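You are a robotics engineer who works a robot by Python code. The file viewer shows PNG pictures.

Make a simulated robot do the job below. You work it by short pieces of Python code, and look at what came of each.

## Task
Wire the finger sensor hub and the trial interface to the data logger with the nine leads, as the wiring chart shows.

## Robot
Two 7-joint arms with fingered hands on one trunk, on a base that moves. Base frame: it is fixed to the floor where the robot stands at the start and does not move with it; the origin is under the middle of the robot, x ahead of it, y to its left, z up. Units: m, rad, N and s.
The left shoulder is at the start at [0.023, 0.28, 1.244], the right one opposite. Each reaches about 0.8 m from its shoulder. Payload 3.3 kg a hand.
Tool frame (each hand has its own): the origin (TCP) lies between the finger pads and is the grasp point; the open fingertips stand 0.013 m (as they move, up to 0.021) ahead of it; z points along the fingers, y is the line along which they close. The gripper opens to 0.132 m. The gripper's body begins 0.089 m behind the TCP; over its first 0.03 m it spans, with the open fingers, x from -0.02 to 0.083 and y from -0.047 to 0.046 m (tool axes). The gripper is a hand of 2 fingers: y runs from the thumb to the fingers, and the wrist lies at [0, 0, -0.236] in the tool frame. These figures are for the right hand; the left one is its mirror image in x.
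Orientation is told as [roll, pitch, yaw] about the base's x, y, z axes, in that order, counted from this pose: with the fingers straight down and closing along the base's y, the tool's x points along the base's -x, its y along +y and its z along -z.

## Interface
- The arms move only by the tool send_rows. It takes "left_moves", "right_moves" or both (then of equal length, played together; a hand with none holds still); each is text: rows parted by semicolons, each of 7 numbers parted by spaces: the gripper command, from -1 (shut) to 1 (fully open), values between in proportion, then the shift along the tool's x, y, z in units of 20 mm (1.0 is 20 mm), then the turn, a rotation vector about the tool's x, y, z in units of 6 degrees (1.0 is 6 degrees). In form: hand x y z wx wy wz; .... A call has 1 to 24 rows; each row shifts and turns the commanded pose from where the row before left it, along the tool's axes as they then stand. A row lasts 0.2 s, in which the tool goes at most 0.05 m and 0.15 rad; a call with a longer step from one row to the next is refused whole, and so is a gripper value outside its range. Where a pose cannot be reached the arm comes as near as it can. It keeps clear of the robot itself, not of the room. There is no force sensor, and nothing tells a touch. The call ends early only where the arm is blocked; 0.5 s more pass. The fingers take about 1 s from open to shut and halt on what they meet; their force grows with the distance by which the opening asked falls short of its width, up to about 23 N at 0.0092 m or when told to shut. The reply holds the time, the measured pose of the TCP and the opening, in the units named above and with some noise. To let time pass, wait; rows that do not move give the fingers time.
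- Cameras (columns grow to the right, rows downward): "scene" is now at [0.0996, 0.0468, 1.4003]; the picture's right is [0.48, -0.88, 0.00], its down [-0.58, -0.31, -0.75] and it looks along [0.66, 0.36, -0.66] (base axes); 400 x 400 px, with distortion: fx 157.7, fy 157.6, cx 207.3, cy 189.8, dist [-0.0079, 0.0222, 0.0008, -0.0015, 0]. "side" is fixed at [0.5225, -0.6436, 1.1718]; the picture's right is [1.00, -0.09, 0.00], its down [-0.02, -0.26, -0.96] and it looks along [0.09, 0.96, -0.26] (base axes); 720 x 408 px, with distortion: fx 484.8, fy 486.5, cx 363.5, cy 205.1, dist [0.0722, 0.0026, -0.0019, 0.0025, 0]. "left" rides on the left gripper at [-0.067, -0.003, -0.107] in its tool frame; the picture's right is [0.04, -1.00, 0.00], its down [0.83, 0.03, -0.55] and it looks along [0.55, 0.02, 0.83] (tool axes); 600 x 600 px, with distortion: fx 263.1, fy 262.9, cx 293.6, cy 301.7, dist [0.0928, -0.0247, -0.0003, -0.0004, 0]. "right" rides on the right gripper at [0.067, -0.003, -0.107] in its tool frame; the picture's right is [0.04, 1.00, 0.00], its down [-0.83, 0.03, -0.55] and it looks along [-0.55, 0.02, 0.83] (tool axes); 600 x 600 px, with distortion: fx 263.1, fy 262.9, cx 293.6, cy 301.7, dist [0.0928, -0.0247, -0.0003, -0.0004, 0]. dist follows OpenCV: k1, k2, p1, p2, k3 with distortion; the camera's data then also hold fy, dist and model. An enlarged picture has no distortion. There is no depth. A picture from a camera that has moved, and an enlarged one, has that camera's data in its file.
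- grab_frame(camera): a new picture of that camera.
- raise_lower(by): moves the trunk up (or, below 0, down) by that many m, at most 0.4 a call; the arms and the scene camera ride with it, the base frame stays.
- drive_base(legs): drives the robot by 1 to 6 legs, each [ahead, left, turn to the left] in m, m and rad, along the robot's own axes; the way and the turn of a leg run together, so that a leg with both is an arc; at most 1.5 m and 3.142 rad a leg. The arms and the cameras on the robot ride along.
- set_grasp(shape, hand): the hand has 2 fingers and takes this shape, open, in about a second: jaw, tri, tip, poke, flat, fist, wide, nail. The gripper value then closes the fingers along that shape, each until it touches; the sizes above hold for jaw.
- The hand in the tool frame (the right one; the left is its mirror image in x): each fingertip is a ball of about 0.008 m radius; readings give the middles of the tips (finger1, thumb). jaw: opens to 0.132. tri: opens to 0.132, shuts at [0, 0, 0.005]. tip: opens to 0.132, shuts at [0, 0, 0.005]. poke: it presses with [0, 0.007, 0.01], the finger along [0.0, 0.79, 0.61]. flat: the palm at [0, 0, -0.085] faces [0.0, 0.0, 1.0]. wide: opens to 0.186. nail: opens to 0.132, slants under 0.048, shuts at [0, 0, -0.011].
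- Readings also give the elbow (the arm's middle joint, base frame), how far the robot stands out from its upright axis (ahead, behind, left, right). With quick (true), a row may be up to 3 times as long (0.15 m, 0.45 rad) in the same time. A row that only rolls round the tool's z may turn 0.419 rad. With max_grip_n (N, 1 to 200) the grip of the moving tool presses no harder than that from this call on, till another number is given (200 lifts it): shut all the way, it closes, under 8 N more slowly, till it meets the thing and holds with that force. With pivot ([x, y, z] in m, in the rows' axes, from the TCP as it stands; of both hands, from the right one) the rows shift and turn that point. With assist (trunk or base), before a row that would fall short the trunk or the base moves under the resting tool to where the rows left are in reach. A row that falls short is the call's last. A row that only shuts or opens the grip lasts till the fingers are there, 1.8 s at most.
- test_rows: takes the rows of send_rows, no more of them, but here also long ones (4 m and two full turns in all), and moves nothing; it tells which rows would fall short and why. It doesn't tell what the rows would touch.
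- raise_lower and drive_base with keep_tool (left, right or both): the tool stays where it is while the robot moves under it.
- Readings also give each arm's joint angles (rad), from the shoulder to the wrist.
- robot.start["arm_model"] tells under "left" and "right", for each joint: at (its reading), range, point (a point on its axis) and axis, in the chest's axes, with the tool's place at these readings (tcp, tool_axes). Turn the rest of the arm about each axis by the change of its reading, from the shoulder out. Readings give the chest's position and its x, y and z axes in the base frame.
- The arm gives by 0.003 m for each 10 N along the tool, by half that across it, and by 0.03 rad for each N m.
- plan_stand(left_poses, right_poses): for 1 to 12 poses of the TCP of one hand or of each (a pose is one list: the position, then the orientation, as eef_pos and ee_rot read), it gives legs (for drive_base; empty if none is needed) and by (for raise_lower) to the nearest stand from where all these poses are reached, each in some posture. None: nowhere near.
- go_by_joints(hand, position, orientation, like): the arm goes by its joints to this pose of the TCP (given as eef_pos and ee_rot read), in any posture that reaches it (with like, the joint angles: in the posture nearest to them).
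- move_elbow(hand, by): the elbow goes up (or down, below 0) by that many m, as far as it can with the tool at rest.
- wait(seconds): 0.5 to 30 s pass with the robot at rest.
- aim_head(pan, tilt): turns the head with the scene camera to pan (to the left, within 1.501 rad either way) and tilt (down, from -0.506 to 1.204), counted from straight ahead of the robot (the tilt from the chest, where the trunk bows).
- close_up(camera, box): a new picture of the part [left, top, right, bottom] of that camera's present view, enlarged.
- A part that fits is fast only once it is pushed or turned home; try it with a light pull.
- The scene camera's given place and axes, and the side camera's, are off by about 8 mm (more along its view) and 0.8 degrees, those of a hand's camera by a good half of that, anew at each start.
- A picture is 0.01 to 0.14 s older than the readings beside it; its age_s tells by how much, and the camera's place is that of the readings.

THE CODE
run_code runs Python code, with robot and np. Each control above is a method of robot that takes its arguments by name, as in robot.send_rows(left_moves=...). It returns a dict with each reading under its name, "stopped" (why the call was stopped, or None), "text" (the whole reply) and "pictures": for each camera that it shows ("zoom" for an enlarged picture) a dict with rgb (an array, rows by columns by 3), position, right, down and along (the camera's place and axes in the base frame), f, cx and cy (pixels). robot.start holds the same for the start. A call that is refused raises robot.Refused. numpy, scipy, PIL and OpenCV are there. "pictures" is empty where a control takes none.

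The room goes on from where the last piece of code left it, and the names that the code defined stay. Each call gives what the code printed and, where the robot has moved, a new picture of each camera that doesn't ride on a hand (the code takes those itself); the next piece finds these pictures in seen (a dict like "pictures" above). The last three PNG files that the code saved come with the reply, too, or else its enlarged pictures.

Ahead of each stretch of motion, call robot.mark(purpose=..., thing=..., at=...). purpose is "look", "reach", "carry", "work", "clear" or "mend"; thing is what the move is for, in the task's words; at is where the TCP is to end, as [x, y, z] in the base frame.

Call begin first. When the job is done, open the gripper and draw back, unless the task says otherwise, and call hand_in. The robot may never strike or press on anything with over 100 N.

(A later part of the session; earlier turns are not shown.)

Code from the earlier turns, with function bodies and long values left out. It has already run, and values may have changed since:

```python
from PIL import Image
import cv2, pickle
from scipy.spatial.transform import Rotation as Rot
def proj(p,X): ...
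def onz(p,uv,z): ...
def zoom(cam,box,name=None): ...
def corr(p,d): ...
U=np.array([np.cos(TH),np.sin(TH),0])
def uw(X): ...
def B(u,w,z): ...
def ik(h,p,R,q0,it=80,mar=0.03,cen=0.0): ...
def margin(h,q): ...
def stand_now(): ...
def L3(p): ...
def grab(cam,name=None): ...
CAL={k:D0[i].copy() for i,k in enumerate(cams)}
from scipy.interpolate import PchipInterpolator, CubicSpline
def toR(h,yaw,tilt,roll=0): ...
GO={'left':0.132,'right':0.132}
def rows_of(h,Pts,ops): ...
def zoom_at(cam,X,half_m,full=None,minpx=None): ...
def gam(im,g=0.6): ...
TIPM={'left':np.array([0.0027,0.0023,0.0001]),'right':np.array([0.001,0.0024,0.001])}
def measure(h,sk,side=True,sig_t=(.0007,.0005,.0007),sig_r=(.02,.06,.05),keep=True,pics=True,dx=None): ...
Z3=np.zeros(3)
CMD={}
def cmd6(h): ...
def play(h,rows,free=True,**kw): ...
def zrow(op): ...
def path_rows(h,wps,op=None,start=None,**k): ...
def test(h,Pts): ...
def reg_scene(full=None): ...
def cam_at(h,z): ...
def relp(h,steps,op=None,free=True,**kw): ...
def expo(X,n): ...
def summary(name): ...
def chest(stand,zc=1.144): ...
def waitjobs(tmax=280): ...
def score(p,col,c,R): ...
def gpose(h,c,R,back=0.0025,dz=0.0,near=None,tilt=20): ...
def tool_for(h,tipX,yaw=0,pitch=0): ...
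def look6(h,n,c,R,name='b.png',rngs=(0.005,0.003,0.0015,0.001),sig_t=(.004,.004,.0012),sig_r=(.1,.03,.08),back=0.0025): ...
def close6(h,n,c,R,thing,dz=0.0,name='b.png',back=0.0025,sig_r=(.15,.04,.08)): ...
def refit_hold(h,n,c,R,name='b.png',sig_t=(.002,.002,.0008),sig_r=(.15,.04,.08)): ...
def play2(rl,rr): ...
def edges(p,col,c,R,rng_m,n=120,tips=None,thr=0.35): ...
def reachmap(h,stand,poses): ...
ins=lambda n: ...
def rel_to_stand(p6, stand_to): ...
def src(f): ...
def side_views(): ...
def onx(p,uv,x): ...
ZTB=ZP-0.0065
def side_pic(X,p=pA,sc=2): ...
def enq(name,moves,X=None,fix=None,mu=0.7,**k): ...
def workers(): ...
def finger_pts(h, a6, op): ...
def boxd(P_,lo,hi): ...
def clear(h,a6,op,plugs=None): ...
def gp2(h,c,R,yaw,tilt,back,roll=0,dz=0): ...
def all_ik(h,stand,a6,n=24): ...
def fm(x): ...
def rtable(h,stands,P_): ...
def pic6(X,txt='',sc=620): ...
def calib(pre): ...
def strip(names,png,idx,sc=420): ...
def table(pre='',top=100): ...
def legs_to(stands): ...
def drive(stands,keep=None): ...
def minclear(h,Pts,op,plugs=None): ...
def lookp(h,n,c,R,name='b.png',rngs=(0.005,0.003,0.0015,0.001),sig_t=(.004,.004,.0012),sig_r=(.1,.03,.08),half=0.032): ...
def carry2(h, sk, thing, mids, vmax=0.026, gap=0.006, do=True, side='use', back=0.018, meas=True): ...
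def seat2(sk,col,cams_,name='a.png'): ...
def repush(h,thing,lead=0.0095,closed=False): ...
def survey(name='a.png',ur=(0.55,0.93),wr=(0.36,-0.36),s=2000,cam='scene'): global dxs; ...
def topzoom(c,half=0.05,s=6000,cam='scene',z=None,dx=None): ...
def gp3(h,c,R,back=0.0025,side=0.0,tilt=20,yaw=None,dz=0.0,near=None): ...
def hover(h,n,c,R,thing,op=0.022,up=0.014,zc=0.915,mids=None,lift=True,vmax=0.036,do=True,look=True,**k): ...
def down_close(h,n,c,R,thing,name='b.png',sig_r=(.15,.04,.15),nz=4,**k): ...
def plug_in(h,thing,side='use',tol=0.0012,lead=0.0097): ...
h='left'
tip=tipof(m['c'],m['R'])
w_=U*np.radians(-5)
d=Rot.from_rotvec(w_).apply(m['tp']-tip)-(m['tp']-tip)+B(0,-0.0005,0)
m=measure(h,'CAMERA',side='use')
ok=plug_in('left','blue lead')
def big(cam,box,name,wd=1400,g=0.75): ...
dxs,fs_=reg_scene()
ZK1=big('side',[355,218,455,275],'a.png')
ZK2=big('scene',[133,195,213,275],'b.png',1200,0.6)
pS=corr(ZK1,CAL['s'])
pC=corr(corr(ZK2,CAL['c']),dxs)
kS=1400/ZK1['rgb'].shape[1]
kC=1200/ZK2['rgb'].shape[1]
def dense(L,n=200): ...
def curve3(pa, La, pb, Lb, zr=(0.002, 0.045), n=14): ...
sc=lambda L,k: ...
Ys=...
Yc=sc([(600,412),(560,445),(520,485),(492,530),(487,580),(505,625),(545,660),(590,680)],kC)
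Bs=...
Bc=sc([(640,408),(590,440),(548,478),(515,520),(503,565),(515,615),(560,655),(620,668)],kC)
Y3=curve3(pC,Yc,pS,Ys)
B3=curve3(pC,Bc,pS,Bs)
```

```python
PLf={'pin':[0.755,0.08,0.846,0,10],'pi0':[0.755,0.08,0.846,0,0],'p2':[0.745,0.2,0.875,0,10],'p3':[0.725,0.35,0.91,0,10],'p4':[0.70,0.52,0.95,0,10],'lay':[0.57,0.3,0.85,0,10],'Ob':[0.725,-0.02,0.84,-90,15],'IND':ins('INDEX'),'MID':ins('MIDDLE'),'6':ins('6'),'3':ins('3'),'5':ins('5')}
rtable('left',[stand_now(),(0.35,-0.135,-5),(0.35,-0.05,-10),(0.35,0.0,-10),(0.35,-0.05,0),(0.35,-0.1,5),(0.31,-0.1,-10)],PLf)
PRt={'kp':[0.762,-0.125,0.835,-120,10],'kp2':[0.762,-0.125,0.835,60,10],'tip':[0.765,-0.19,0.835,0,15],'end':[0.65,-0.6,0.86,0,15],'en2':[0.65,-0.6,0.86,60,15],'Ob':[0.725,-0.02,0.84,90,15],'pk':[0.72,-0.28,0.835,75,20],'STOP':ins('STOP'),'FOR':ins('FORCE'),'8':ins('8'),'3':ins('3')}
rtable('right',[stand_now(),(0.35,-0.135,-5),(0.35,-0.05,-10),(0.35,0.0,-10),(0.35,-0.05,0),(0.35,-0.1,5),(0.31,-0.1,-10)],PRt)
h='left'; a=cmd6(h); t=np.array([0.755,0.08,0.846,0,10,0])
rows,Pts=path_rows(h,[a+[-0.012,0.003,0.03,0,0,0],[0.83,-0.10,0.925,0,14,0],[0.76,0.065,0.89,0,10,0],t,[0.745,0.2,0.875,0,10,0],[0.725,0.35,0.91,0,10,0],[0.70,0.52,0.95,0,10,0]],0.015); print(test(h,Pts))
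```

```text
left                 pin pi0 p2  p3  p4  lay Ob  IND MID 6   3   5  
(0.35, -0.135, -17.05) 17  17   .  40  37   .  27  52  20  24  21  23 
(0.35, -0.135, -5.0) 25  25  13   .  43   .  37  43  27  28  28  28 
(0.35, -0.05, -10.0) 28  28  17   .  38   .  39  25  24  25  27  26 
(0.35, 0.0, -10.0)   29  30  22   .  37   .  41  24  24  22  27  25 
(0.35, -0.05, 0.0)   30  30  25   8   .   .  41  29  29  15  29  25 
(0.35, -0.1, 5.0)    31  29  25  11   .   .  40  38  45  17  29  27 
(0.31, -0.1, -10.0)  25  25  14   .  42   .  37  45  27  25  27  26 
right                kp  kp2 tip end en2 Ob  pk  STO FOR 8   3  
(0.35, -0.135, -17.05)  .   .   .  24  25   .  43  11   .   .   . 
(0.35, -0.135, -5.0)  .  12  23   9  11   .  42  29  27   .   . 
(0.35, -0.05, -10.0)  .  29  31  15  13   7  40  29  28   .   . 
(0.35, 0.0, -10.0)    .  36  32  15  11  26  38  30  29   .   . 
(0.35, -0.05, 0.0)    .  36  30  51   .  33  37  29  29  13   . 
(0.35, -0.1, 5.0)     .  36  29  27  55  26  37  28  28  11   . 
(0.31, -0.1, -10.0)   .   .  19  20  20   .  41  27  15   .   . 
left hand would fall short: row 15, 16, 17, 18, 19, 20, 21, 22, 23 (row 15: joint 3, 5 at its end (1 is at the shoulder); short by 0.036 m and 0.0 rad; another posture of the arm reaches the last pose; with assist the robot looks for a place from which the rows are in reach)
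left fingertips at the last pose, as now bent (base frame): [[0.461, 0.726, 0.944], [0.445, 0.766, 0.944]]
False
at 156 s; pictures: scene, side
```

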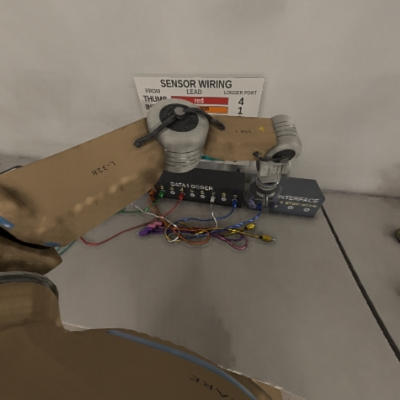

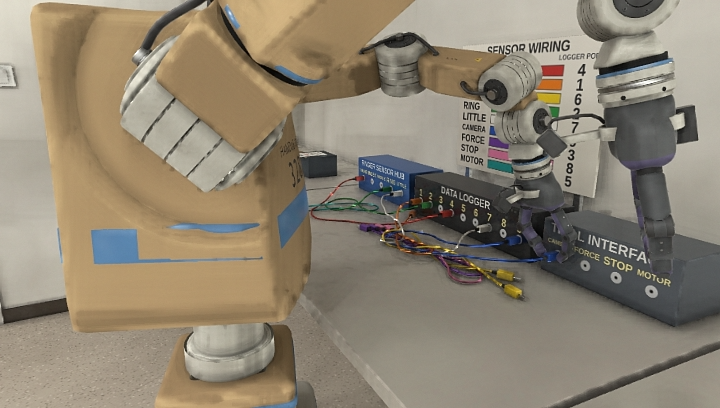

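```python
def fam(h,stand,a6):
    c,Rc=chest(stand); a6=np.r_[a6,np.zeros(6-len(a6))]; best=None; dy=np.radians(a6[3]-stand[2])*(1 if h=='left' else -1)
    for s_ in ([1.95,0.7,-2.05,1.9,-1.1,0,1.1],[2.3,1.3,-2.3,2.1,-1.3,-0.2,0.7]):
        q0=np.array(s_); q0[6]=np.clip(q0[6]+dy,-2.8,2.8); q,e=ik(h,Rc.T@(B(*a6[:3])-c),Rc.T@toR(h,*a6[3:]),q0,it=60,cen=0.25,mar=0.03)
        if e<1e-3 and q[2]<-0.9 and q[4]<0:
            mg=min(margin(h,q),q[1]+0.22)
            if best is None or mg>best: best=mg
    return best
def rtable(h,stands,P_):
    print(h.ljust(22),' '.join(k[:3].ljust(3) for k in P_))
    for sd in stands: print(str(tuple(float(round(x,3)) for x in sd)).ljust(22),' '.join(fm(fam(h,sd,p_)) for p_ in P_.values()))
PLf={'pin':[0.755,0.08,0.846,0,10],'p2':[0.75,0.2,0.87,0,5],'p3':[0.745,0.35,0.895,0,0],'p4':[0.74,0.5,0.92,0,0],'q3':[0.745,0.35,0.895,0,0,20],'q4':[0.74,0.5,0.92,0,0,25],'Ob':[0.725,-0.02,0.84,-90,15],'IND':ins('INDEX'),'MID':ins('MIDDLE'),'6':ins('6'),'3':ins('3'),'5':ins('5')}
SS=[(u,w,hd) for u in (0.35,0.31) for w,hd in ((-0.135,-5),(-0.135,8),(-0.1,0),(-0.05,-5),(-0.05,5),(0.0,-10),(0.0,0),(0.05,-10))]
rtable('left',SS,PLf); rtable('right',SS,PRt)
```

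```text
left                   pin p2  p3  p4  q3  q4  Ob  IND MID 6   3   5  
(0.35, -0.135, -5.0)   25  14   .   .   .   .  37  20  27  27  28  28 
(0.35, -0.135, 8.0)    30  24  11   .   8   .  40   .   .   0  30  16 
(0.35, -0.1, 0.0)      29  21   7   .   5   .  40  29  29  18  29  27 
(0.35, -0.05, -5.0)    29  22   4   .   5   .  40  27  27  15  28  26 
(0.35, -0.05, 5.0)     31  27  15   3  11   3  28  41  30   .  27  -6 
(0.35, 0.0, -10.0)     29  23   3   .   5   .  40  24  24  10  27  25 
(0.35, 0.0, 0.0)       28  28  15   .  12   3  23  29  29   .  27  -9 
(0.35, 0.05, -10.0)    29  26  10   .  11   .  29  24  24   .  26   7 
(0.31, -0.135, -5.0)   26  16   .   .   .   .  37   .  17  26  28  27 
(0.31, -0.135, 8.0)    30  24  12   .   7   5  38   .   .   .  13  -9 
(0.31, -0.1, 0.0)      29  22   9   .   6   .  39   .  11  -4  28  16 
(0.31, -0.05, -5.0)    29  22   8   .   6   .  39  37  28  -5  27  18 
(0.31, -0.05, 5.0)     29  26  16   .  10   .  22   .   5   .   3   . 
(0.31, 0.0, -10.0)     28  23   6   .   6   .  40  27  27  -8  26  17 
(0.31, 0.0, 0.0)       25  27  16   3  11   3  18  37  29   .   9   . 
(0.31, 0.05, -10.0)    28  26  12   .  10   .  27  27  27   .  24  -12 
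right                  kp  kp2 tip end en2 Ob  pk  STO FOR 8   3  
(0.35, -0.135, -5.0)    .  -6   5   9  11   .  42  28  17   .   . 
(0.35, -0.135, 8.0)     .  26  28   .   .   2  32  27  27   .   . 
(0.35, -0.1, 0.0)       .  20  26  10   .  -4  39  29  28   .   . 
(0.35, -0.05, -5.0)     .  24  30   9   4   2  38  30  29   .   . 
(0.35, -0.05, 5.0)      .  35  28  45   .  26  34  27  28  12   . 
(0.35, 0.0, -10.0)      .  27  31  15  11   7  38  30  29   .   . 
(0.35, 0.0, 0.0)        .  35  29  24   .  32  34  29  29  15   . 
(0.35, 0.05, -10.0)     .  35  31  16  11  24  35  30  30  -9   . 
(0.31, -0.135, -5.0)    .   .   1  15  16   .  42  11  -8   .   . 
(0.31, -0.135, 8.0)     .  24  28   .   .  -3  38  27  26   .   . 
(0.31, -0.1, 0.0)       .  14  25   7   5  -13  40  28  26   .   . 
(0.31, -0.05, -5.0)     .  16  30  13  11  -7  39  29  21   .   . 
(0.31, -0.05, 5.0)      .  34  28   .   .  23  35  28  28  -8   . 
(0.31, 0.0, -10.0)      .  17  30  20  16  -3  38   3   7   .   . 
(0.31, 0.0, 0.0)        .  34  29   9   .  27  35  29  28  -7   . 
(0.31, 0.05, -10.0)     .  31  31  20   .  15  35   .   4   .   .
at 156 s; pictures: none, as the robot has not moved
```

```python
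for sd in [(0.35,-0.135,-17),(0.35,-0.07,-3),(0.35,-0.03,0)]:
  for X in ([0.745,0.25,0.88],[0.735,0.38,0.905],[0.73,0.52,0.93]):
    print(sd,X)
    for tilt in (-20,0,20,40,60): print('   tilt',tilt,' '.join(fm(fam('left',sd,X+[0,tilt,rl])) for rl in (-45,-30,-15,0,15,30,45)))
```

```text
(0.35, -0.135, -17) [0.745, 0.25, 0.88]
   tilt -20  .   .   .   .   .   .   . 
   tilt 0 43   .   .   .   .   .   . 
   tilt 20 63  49  27   .   .   .   . 
   tilt 40 47  36  11   .   .   .   . 
   tilt 60 33   .   .   .   .   .   . 
(0.35, -0.135, -17) [0.735, 0.38, 0.905]
   tilt -20  .   .   .   .   .   .   . 
   tilt 0  .   .   .   .   .   .   . 
   tilt 20 67  53  43  40   .   .   . 
   tilt 40 59  37  23  19   8   .   . 
   tilt 60 47  20  11   .   .   .   . 
(0.35, -0.135, -17) [0.73, 0.52, 0.93]
   tilt -20  .   .   .   .   .   .   . 
   tilt 0  .   .   .   .   .   .   . 
   tilt 20  .  32  58  43  38  39   . 
   tilt 40  .  51  46  29  22  26  31 
   tilt 60  .  47  31   9   4   .   . 
(0.35, -0.07, -3) [0.745, 0.25, 0.88]
   tilt -20 30  20  15  12   8   .   . 
   tilt 0 35  26  20  16  14  11   5 
   tilt 20 66  49  28  17  14  12   6 
   tilt 40 54  29   9   .   .   3   . 
   tilt 60  .   .   .   .   .   .   . 
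(0.35, -0.07, -3) [0.735, 0.38, 0.905]
   tilt -20  .   .   .   .   .   .   . 
   tilt 0  .   3   .   .   3   3   . 
   tilt 20 18  21  15   .   .   3   . 
   tilt 40 87  64  38  17   .   .   . 
   tilt 60  .   .   .   .   .   .   . 
(0.35, -0.07, -3) [0.73, 0.52, 0.93]
   tilt -20  .   .   .   .   .   .   . 
   tilt 0  .   .   .   .   .   .   . 
   tilt 20  .   .   .   .   .   .   . 
   tilt 40  8   4  63  63  42  24   . 
   tilt 60 47  68  54  46  34   .  21 
(0.35, -0.03, 0) [0.745, 0.25, 0.88]
   tilt -20 35  26  21  16   9   .   . 
   tilt 0 42  33  26  22  18  13  -2 
   tilt 20 65  46  32  22  19  14  -1 
   tilt 40 48  25   8   .   6   4   . 
   tilt 60  .   .   .   .   .   .   . 
(0.35, -0.03, 0) [0.735, 0.38, 0.905]
   tilt -20  .   .   .   .   .   .   . 
   tilt 0 22  13  10   8   7   6   . 
   tilt 20 34  30  20   9   6   7   3 
   tilt 40 82  53  29  10   .   .   . 
   tilt 60  .   .   .   .   .   .   . 
(0.35, -0.03, 0) [0.73, 0.52, 0.93]
   tilt -20  .   .   .   .   .   .   . 
   tilt 0  .   .   .   .   .   .   . 
   tilt 20  .   4   .   .   .   .   . 
   tilt 40 19  43  62  52  32   .   . 
   tilt 60  .  75  61  42   .   .   .
at 156 s; pictures: none, as the robot has not moved
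```

```python
def at_pad(h,X,yaw,tilt,roll=0):
    # tool pose that puts the pinch centre at table-frame X (z above the table)
    Rt=toR(h,yaw,tilt,roll); a=np.r_[uw(B(X[0],X[1],ZTB+X[2])-Rt@TIPM[h]),yaw,tilt,roll]; return a
print(at_pad('left',(0.7,0,0.0083),0,20))
h='left'; a=cmd6(h); tY=at_pad(h,(0.756,0.0797,0.018),-3,14); hov=tY+[-0.003,0,0.018,0,0,0]
rows,Pts=path_rows(h,[a+[-0.012,0.003,0.03,0,0,2],[0.835,-0.12,0.922,0,15,0],[0.765,0.055,0.897,-2,14,0],hov],0.014,vmax=0.036); print(minclear(h,Pts[1:],0.027)); ok=test(h,Pts)
PULL=[[0.752,0.13,0.857,-3,16,-8],[0.745,0.25,0.885,-3,22,-26],[0.735,0.38,0.912,-3,27,-28],[0.73,0.52,0.94,-3,30,-22]]
ok2=test(h,np.vstack([Pts,path_rows(h,[tY]+PULL,0.0,start=hov)[1]])); print(ok,ok2)
if ok and ok2:
    robot.mark(purpose='reach',thing='yellow lead',at=L3(B(*tY[:3]))); play(h,rows+[zrow(0.014)])
    z=zoom_at(h,B(0.756,0.08,ZTB+0.018),0.045); p=cam_at(h,z); im=gam(z['rgb'],0.7)
    for X3,col in ((Y3,(255,0,0)),(B3,(0,255,255))):
        for uv in proj(p,np.array([B(x[0],x[1],ZTB+x[2]) for x in X3[:11]])): cv2.circle(im,tuple(uv.astype(int)),3,col,-1)
    Image.fromarray(np.hstack([im,gam(grab(h)['rgb'],0.7)])).save('a.png'); _=big('side',[355,205,455,262],'b.png')
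```

```text
[ 0.6986  0.0013  0.8345  0.     20.      0.    ]
{'box': 19.5, 'CAMERA': 16.8}
True True
left 14 rows t 159.8 cmd [ 0.7515  0.0809  0.8624 -2.9018 13.9659 -0.1023] seen-cmd [-1.1 -0.5  0.1] grip 0.014 q [2.142, 0.88, -2.175, 2.487, -1.246, -0.18, 1.768]
at 160 s; pictures: scene, side, a.png, b.png
```

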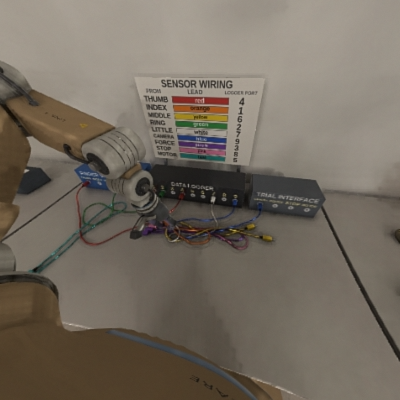

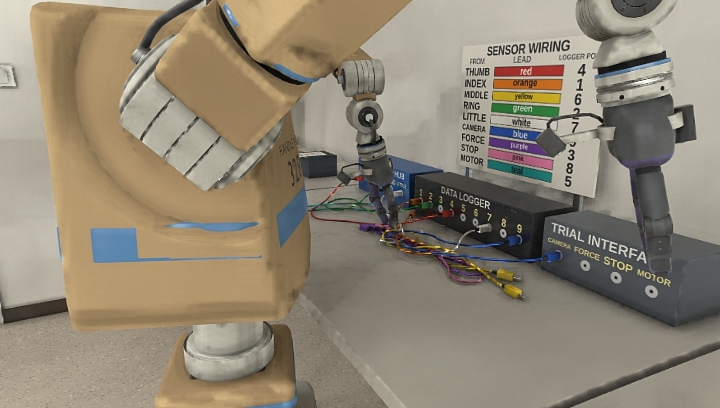

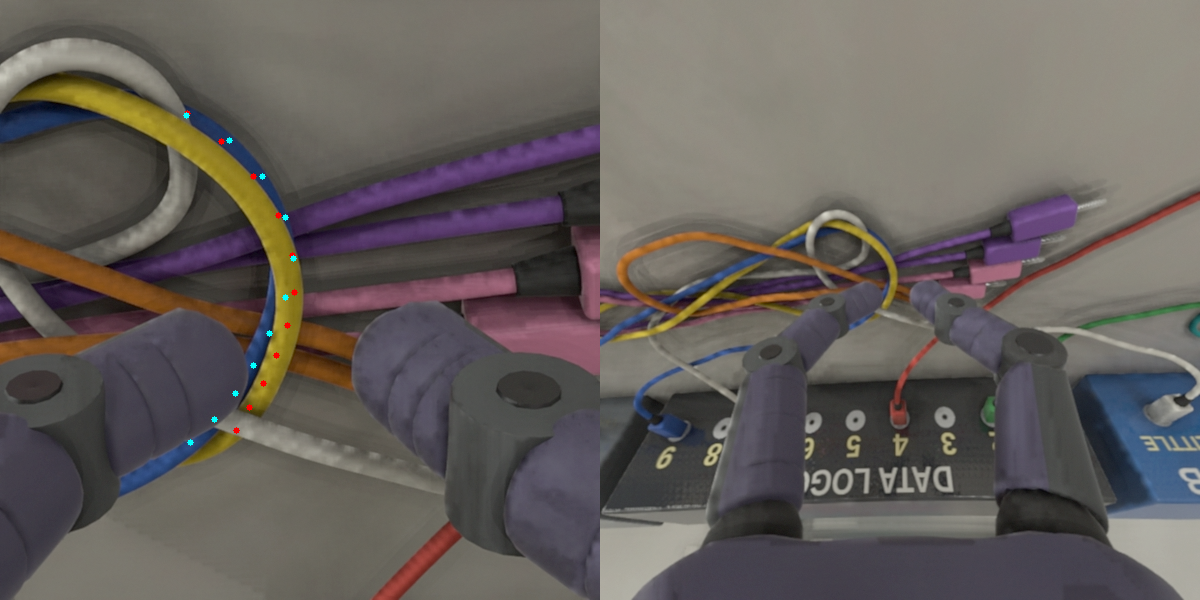

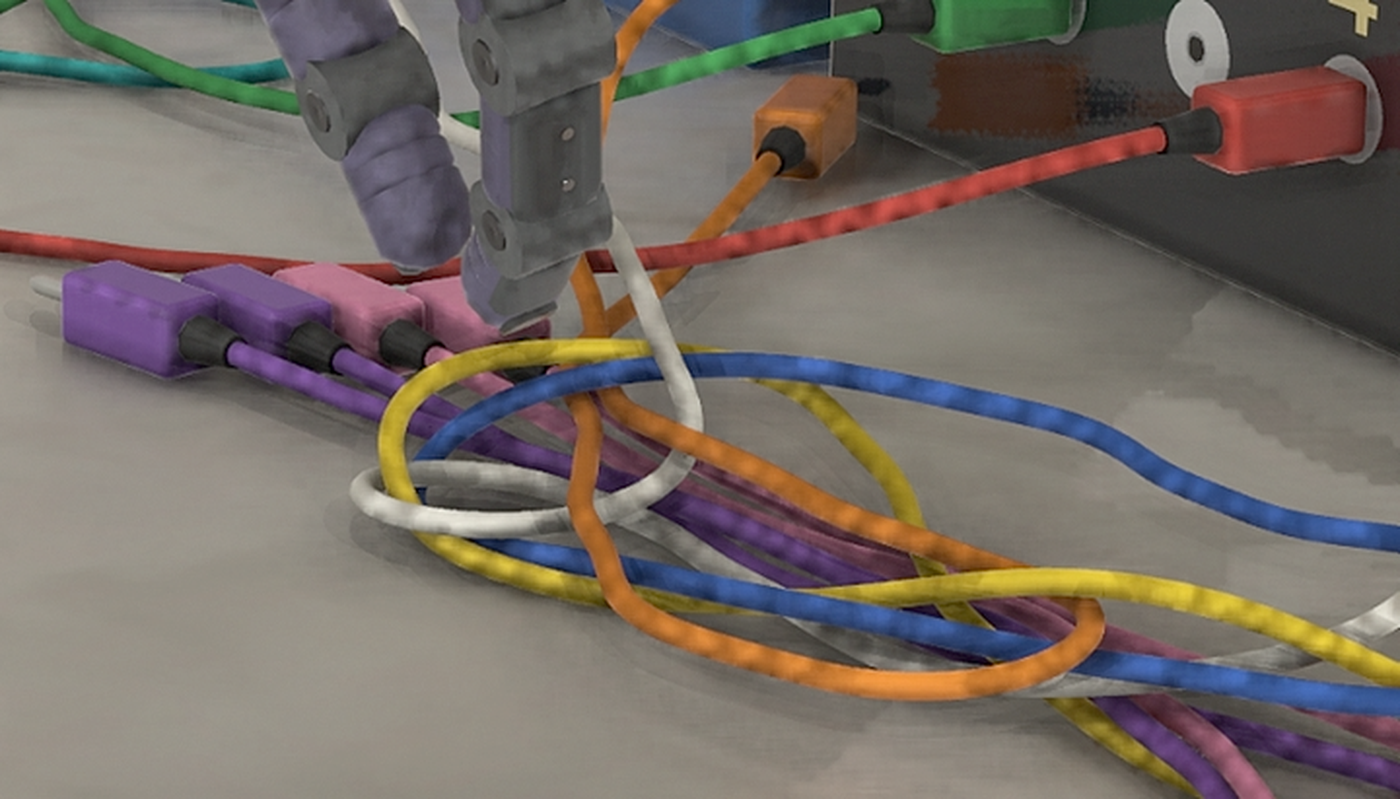

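```python
a=cmd6(h); tY=at_pad(h,(0.755,0.0792,0.0176),a[3],a[4],a[5]); robot.mark(purpose='reach',thing='yellow lead',at=L3(B(*tY[:3])))
play(h,rows_of(h,np.array([a,a+(tY-a)*[1,1,0.65,0,0,0],tY]),[GO[h]]*2)+[zrow(0)]*4)
z=zoom(h,[235,225,355,345]); Image.fromarray(np.hstack([gam(z['rgb'],0.7),gam(grab(h)['rgb'],0.7)])).save('a.png'); _=big('side',[355,205,455,262],'b.png')
```

```text
left 6 rows t 161.9 cmd [ 0.7541  0.0802  0.8436 -2.8364 13.9425 -0.1833] seen-cmd [ 0.9 -1.1 -1. ] grip 0.0 q [2.07, 0.874, -2.19, 2.45, -1.222, -0.251, 1.735]
at 162 s; pictures: scene, side, a.png, b.png
```

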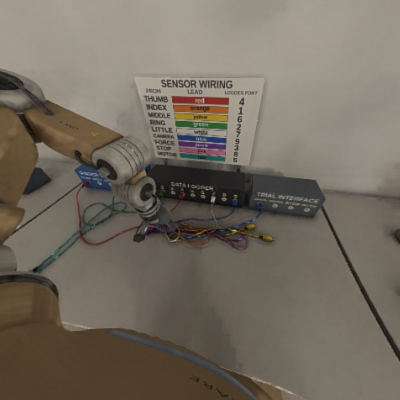

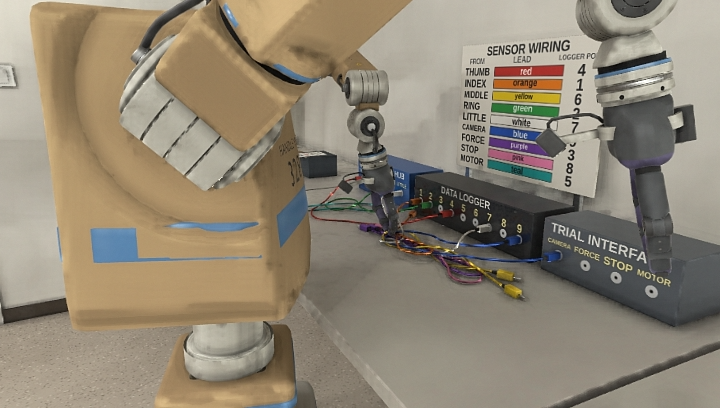

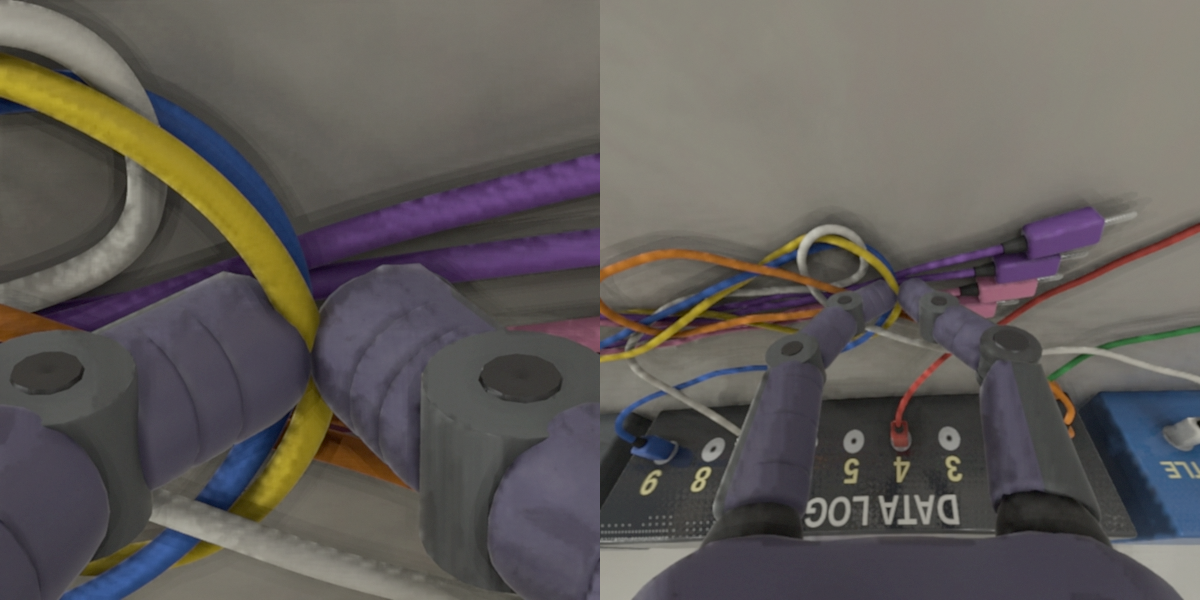

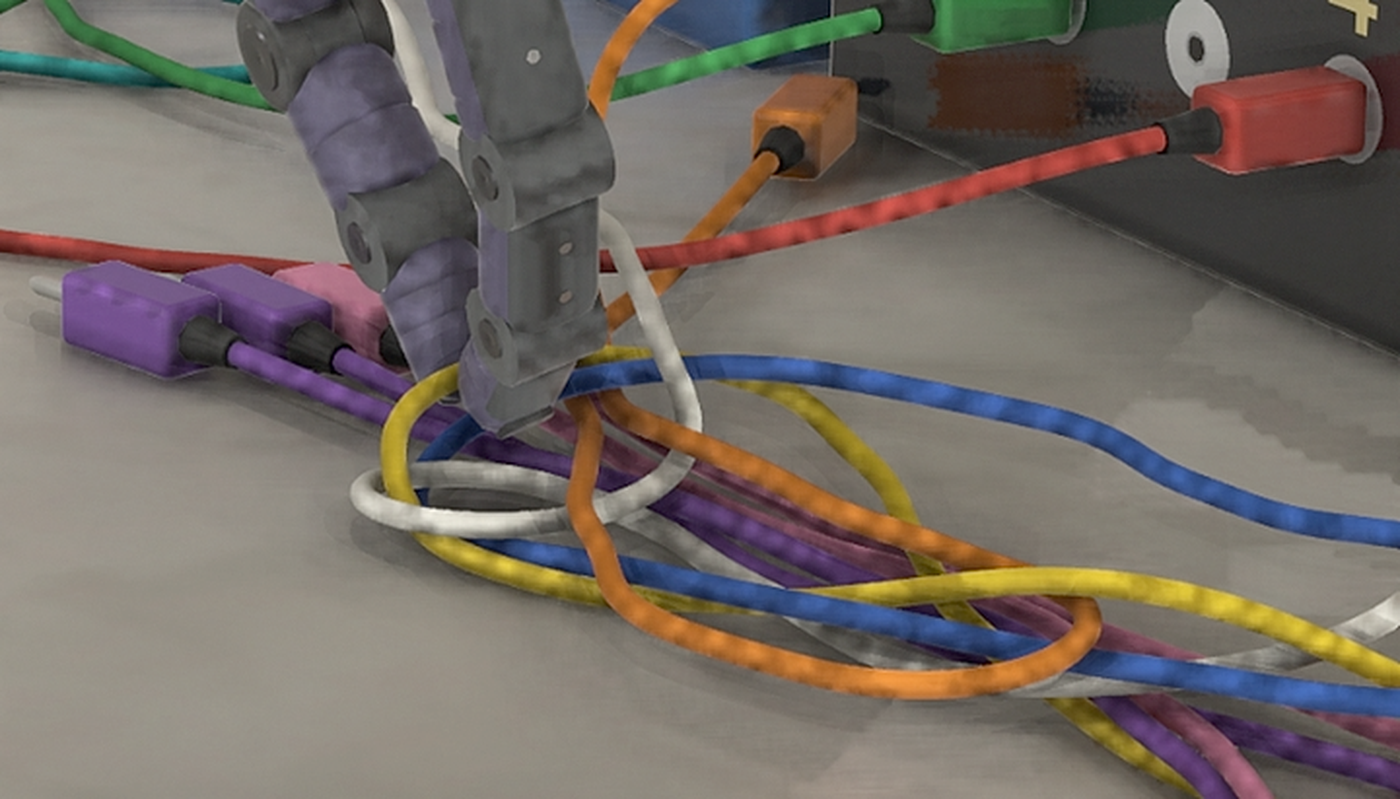

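```python
def slide(h,wps,purpose,thing,vmax=0.014,op=0.0,mark=True,end=None):
    rows,Pts=path_rows(h,wps,op,vmax=vmax); ok=test(h,Pts)
    if not ok: print(Pts.round(3)); return False
    if mark: robot.mark(purpose=purpose,thing=thing,at=L3(B(*(Pts[-1][:3] if end is None else end))))
    play(h,rows); return True
def views(sb=[320,190,540,315]):
    big('side',sb,'a.png',1440,0.8); survey('b.png'); Image.fromarray(gam(grab(h)['rgb'],0.7)).save('c.png')
slide(h,[[0.754,0.095,0.854,-3,14.5,-2],[0.751,0.16,0.866,-3,18,-14]],'work','yellow lead',end=(0.73,0.52,0.94)); views()
```

```text
left 8 rows t 163.9 cmd [  0.7511   0.1603   0.8658  -3.0121  18.0037 -13.9994] seen-cmd [ 0.3  1.  -0.6] grip 0.0 q [2.265, 1.689, -2.115, 2.447, -1.318, -0.098, 0.965]
scene reg 9 [-0.4  0.4 -0.3 -0.9 -1.4  0.4]
at 164 s; pictures: scene, side, a.png, b.png, c.png
```

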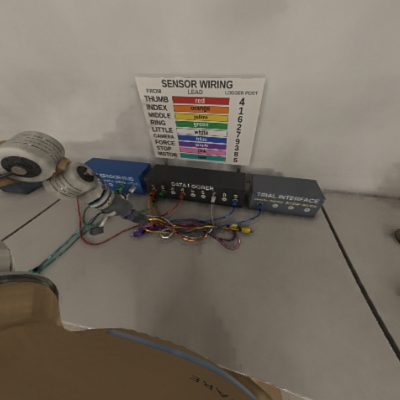

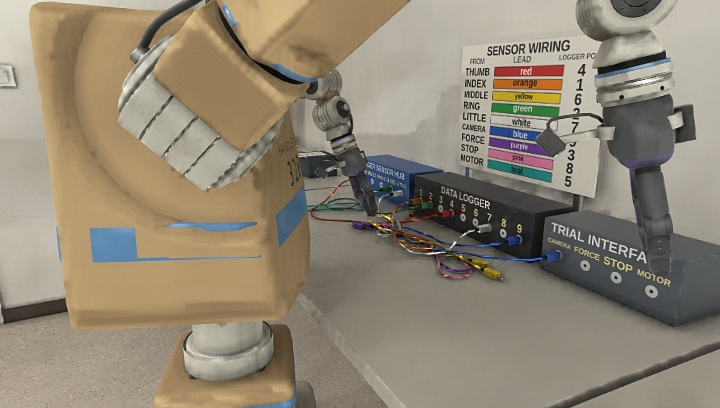

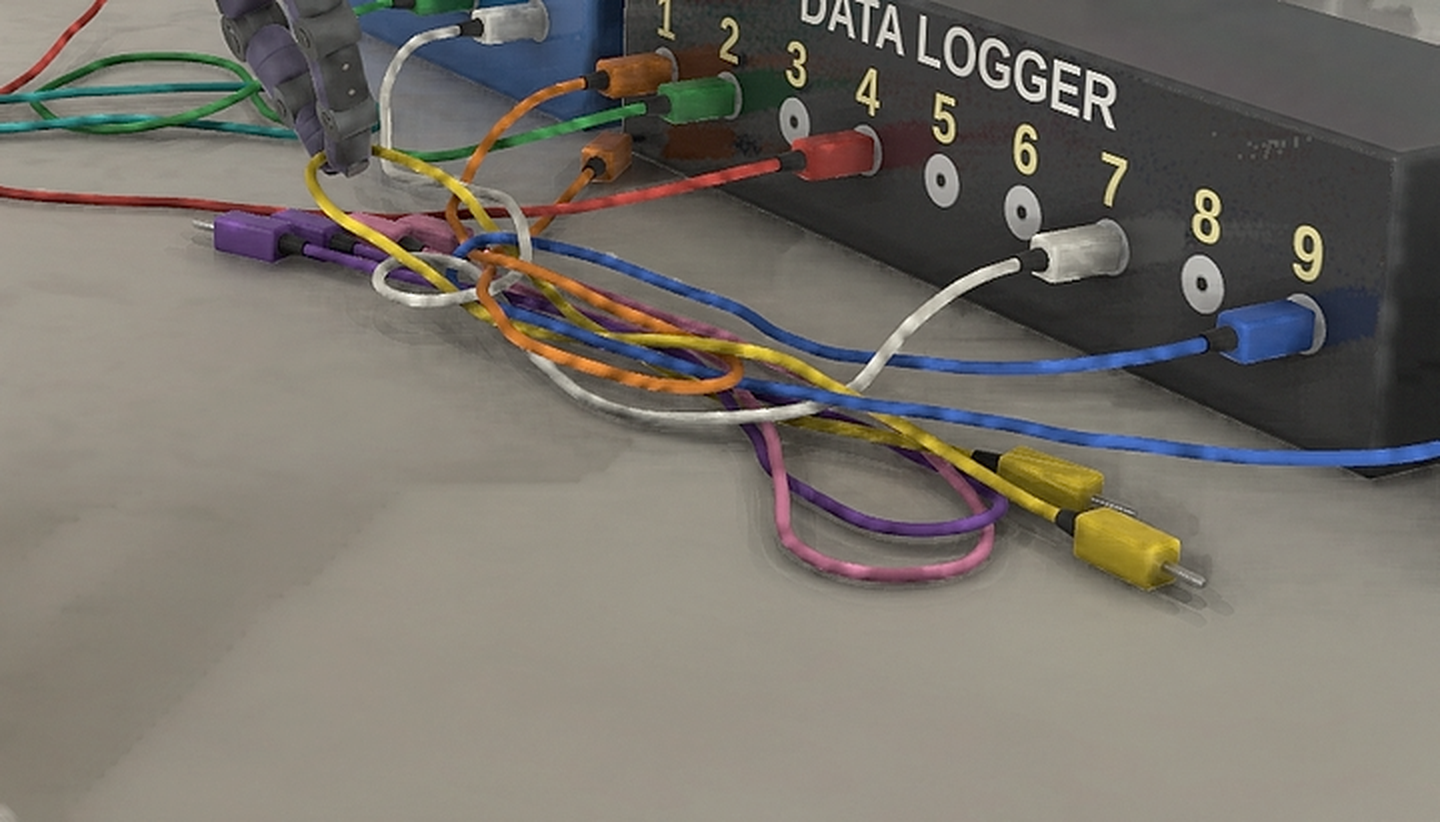

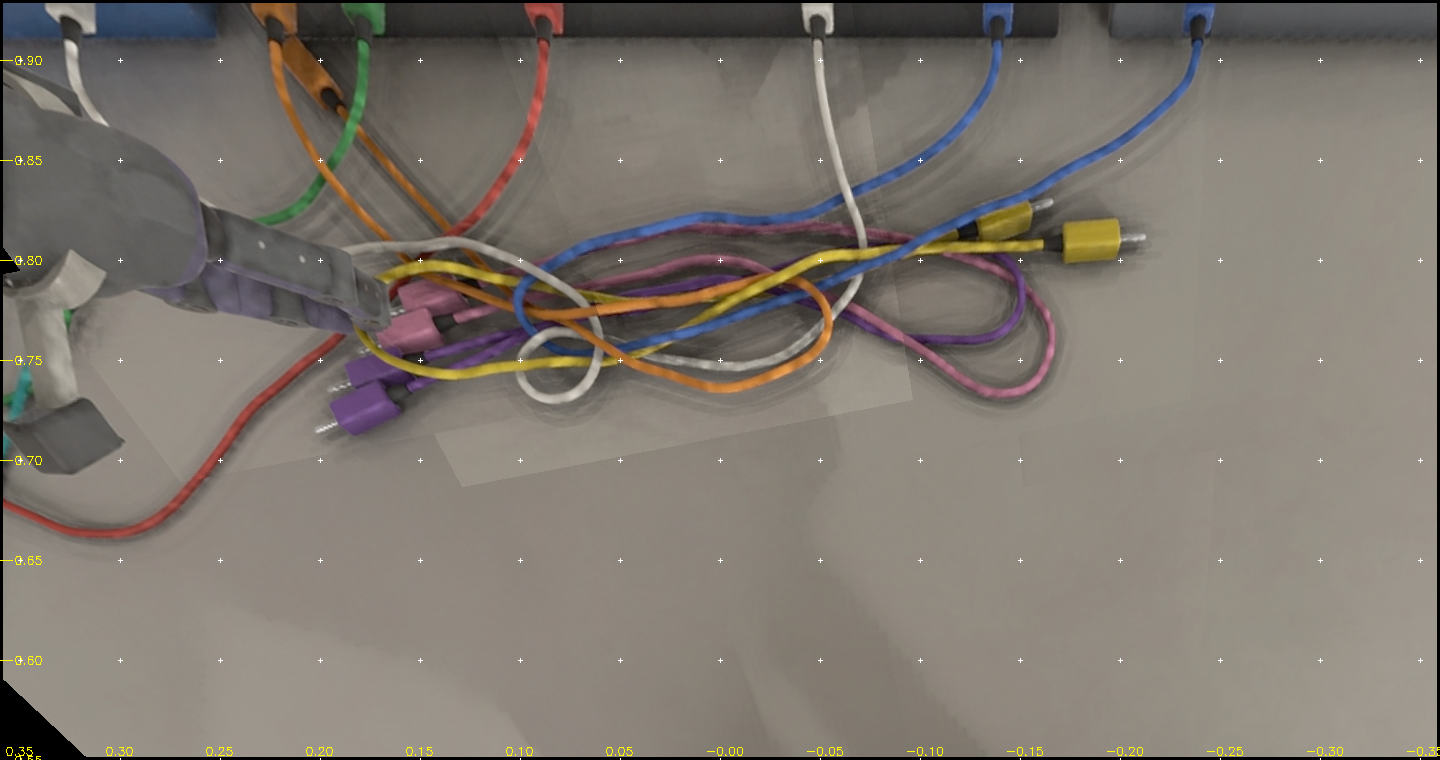

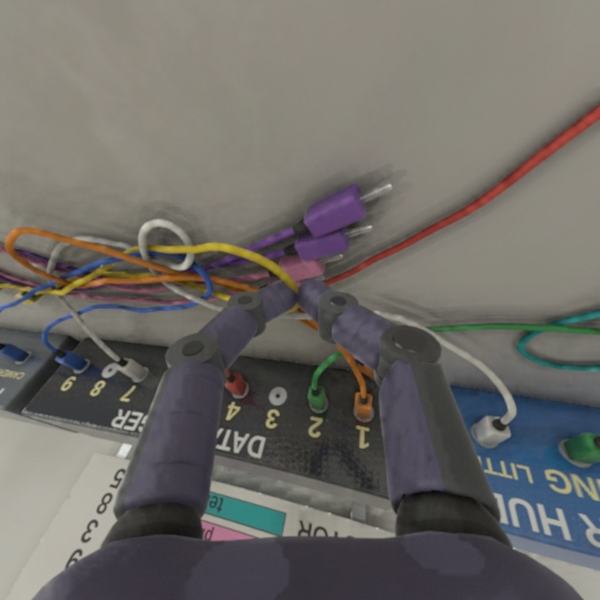

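```python
slide(h,[[0.745,0.26,0.885,-3,22,-26]],'work','yellow lead',vmax=0.012,mark=False); views()
```

```text
left 10 rows t 166.4 cmd [  0.7453   0.2597   0.8851  -3.0374  21.9484 -25.9176] seen-cmd [ 1.1 -0.9  0.4] grip 0.0 q [1.852, 2.033, -1.667, 2.058, -1.244, 0.297, 0.248]
scene reg 10 [-0.3  0.4 -0.3 -0.8 -1.4  0.6]
at 166 s; pictures: scene, side, a.png, b.png, c.png
```

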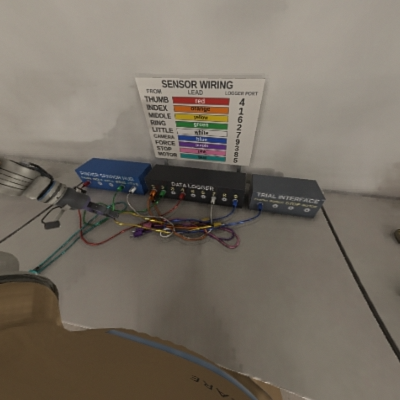

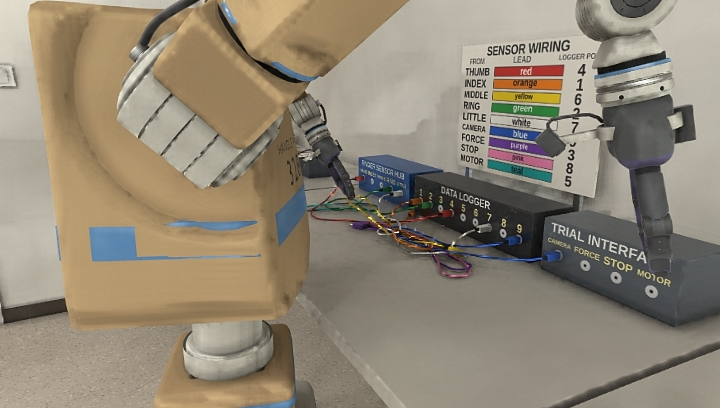

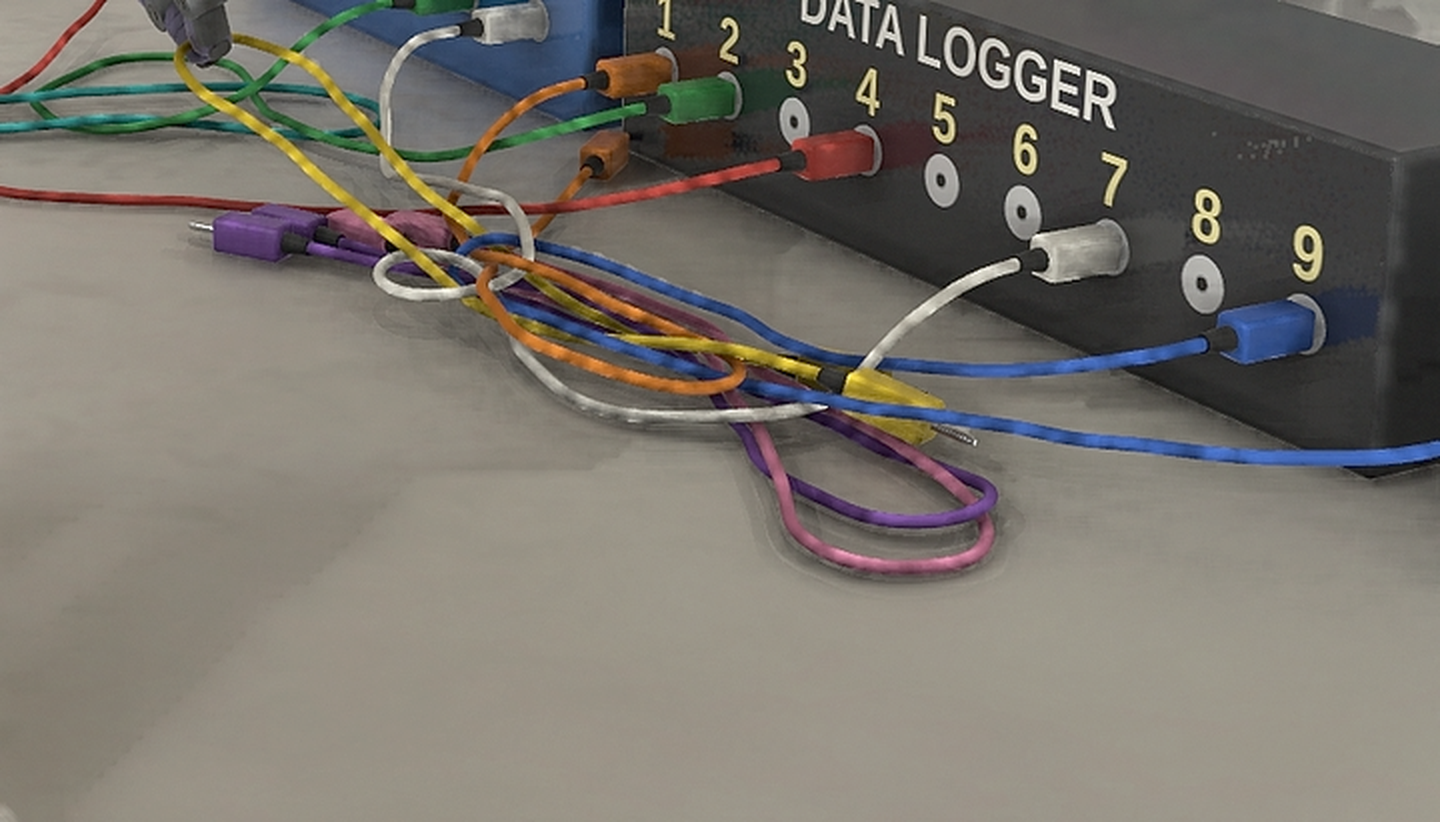

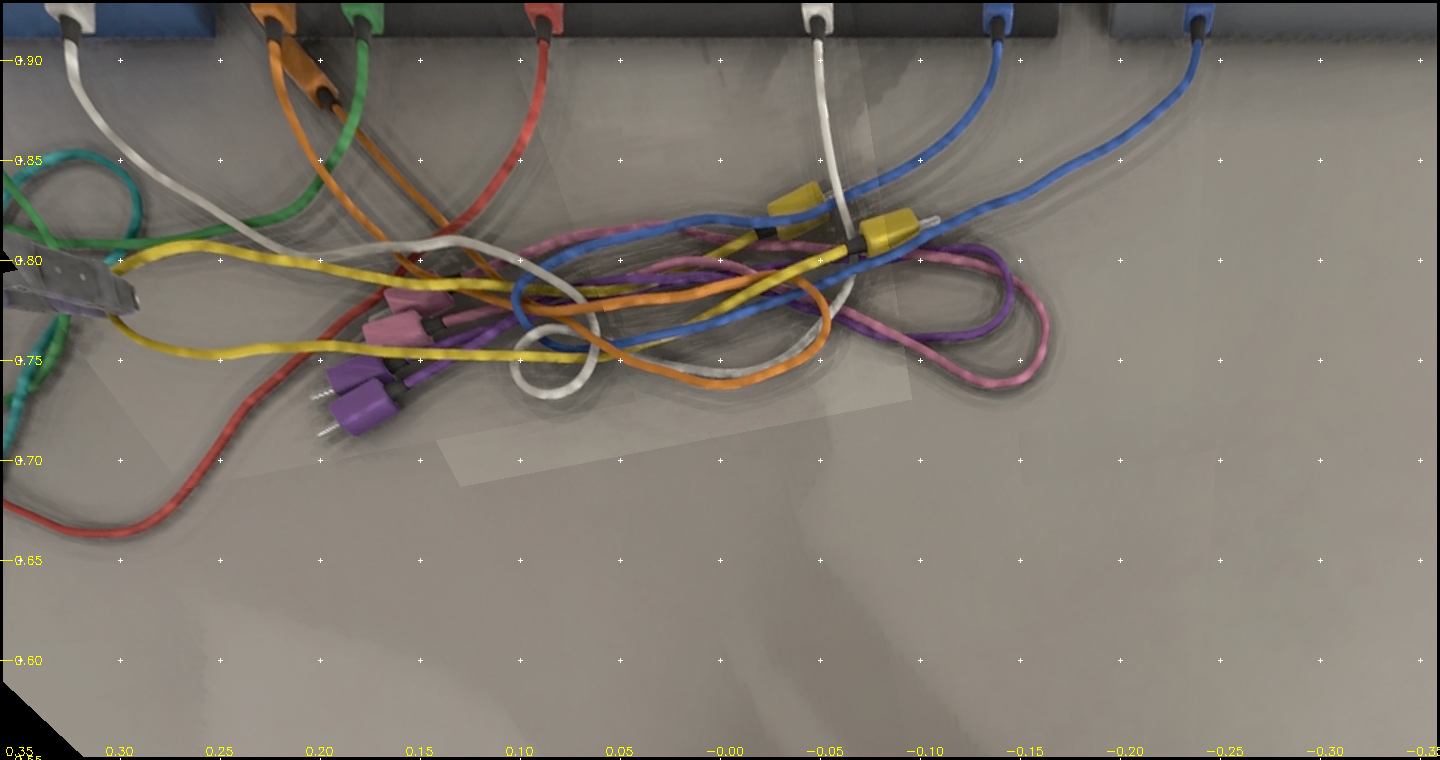

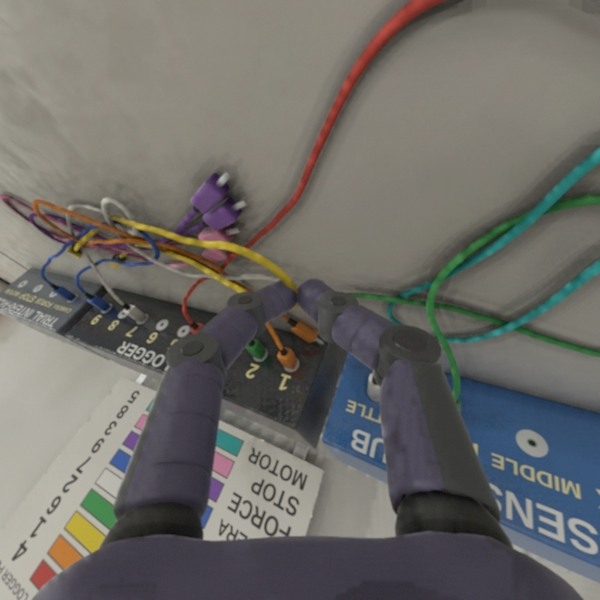

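```python
slide(h,[[0.738,0.345,0.903,-3,26,-28]],'work','yellow lead',vmax=0.011,mark=False); views([330,195,500,292])
```

```text
left 10 rows t 169.0 cmd [  0.7379   0.345    0.9031  -3.0371  26.031  -27.9697] seen-cmd [-0.5  0.   0.2] grip 0.0 q [1.576, 2.082, -1.496, 1.71, -1.215, 0.562, -0.127]
scene reg 10 [-0.7  0.4 -0.3 -1.  -0.9  0.5]
at 169 s; pictures: scene, side, a.png, b.png, c.png
```

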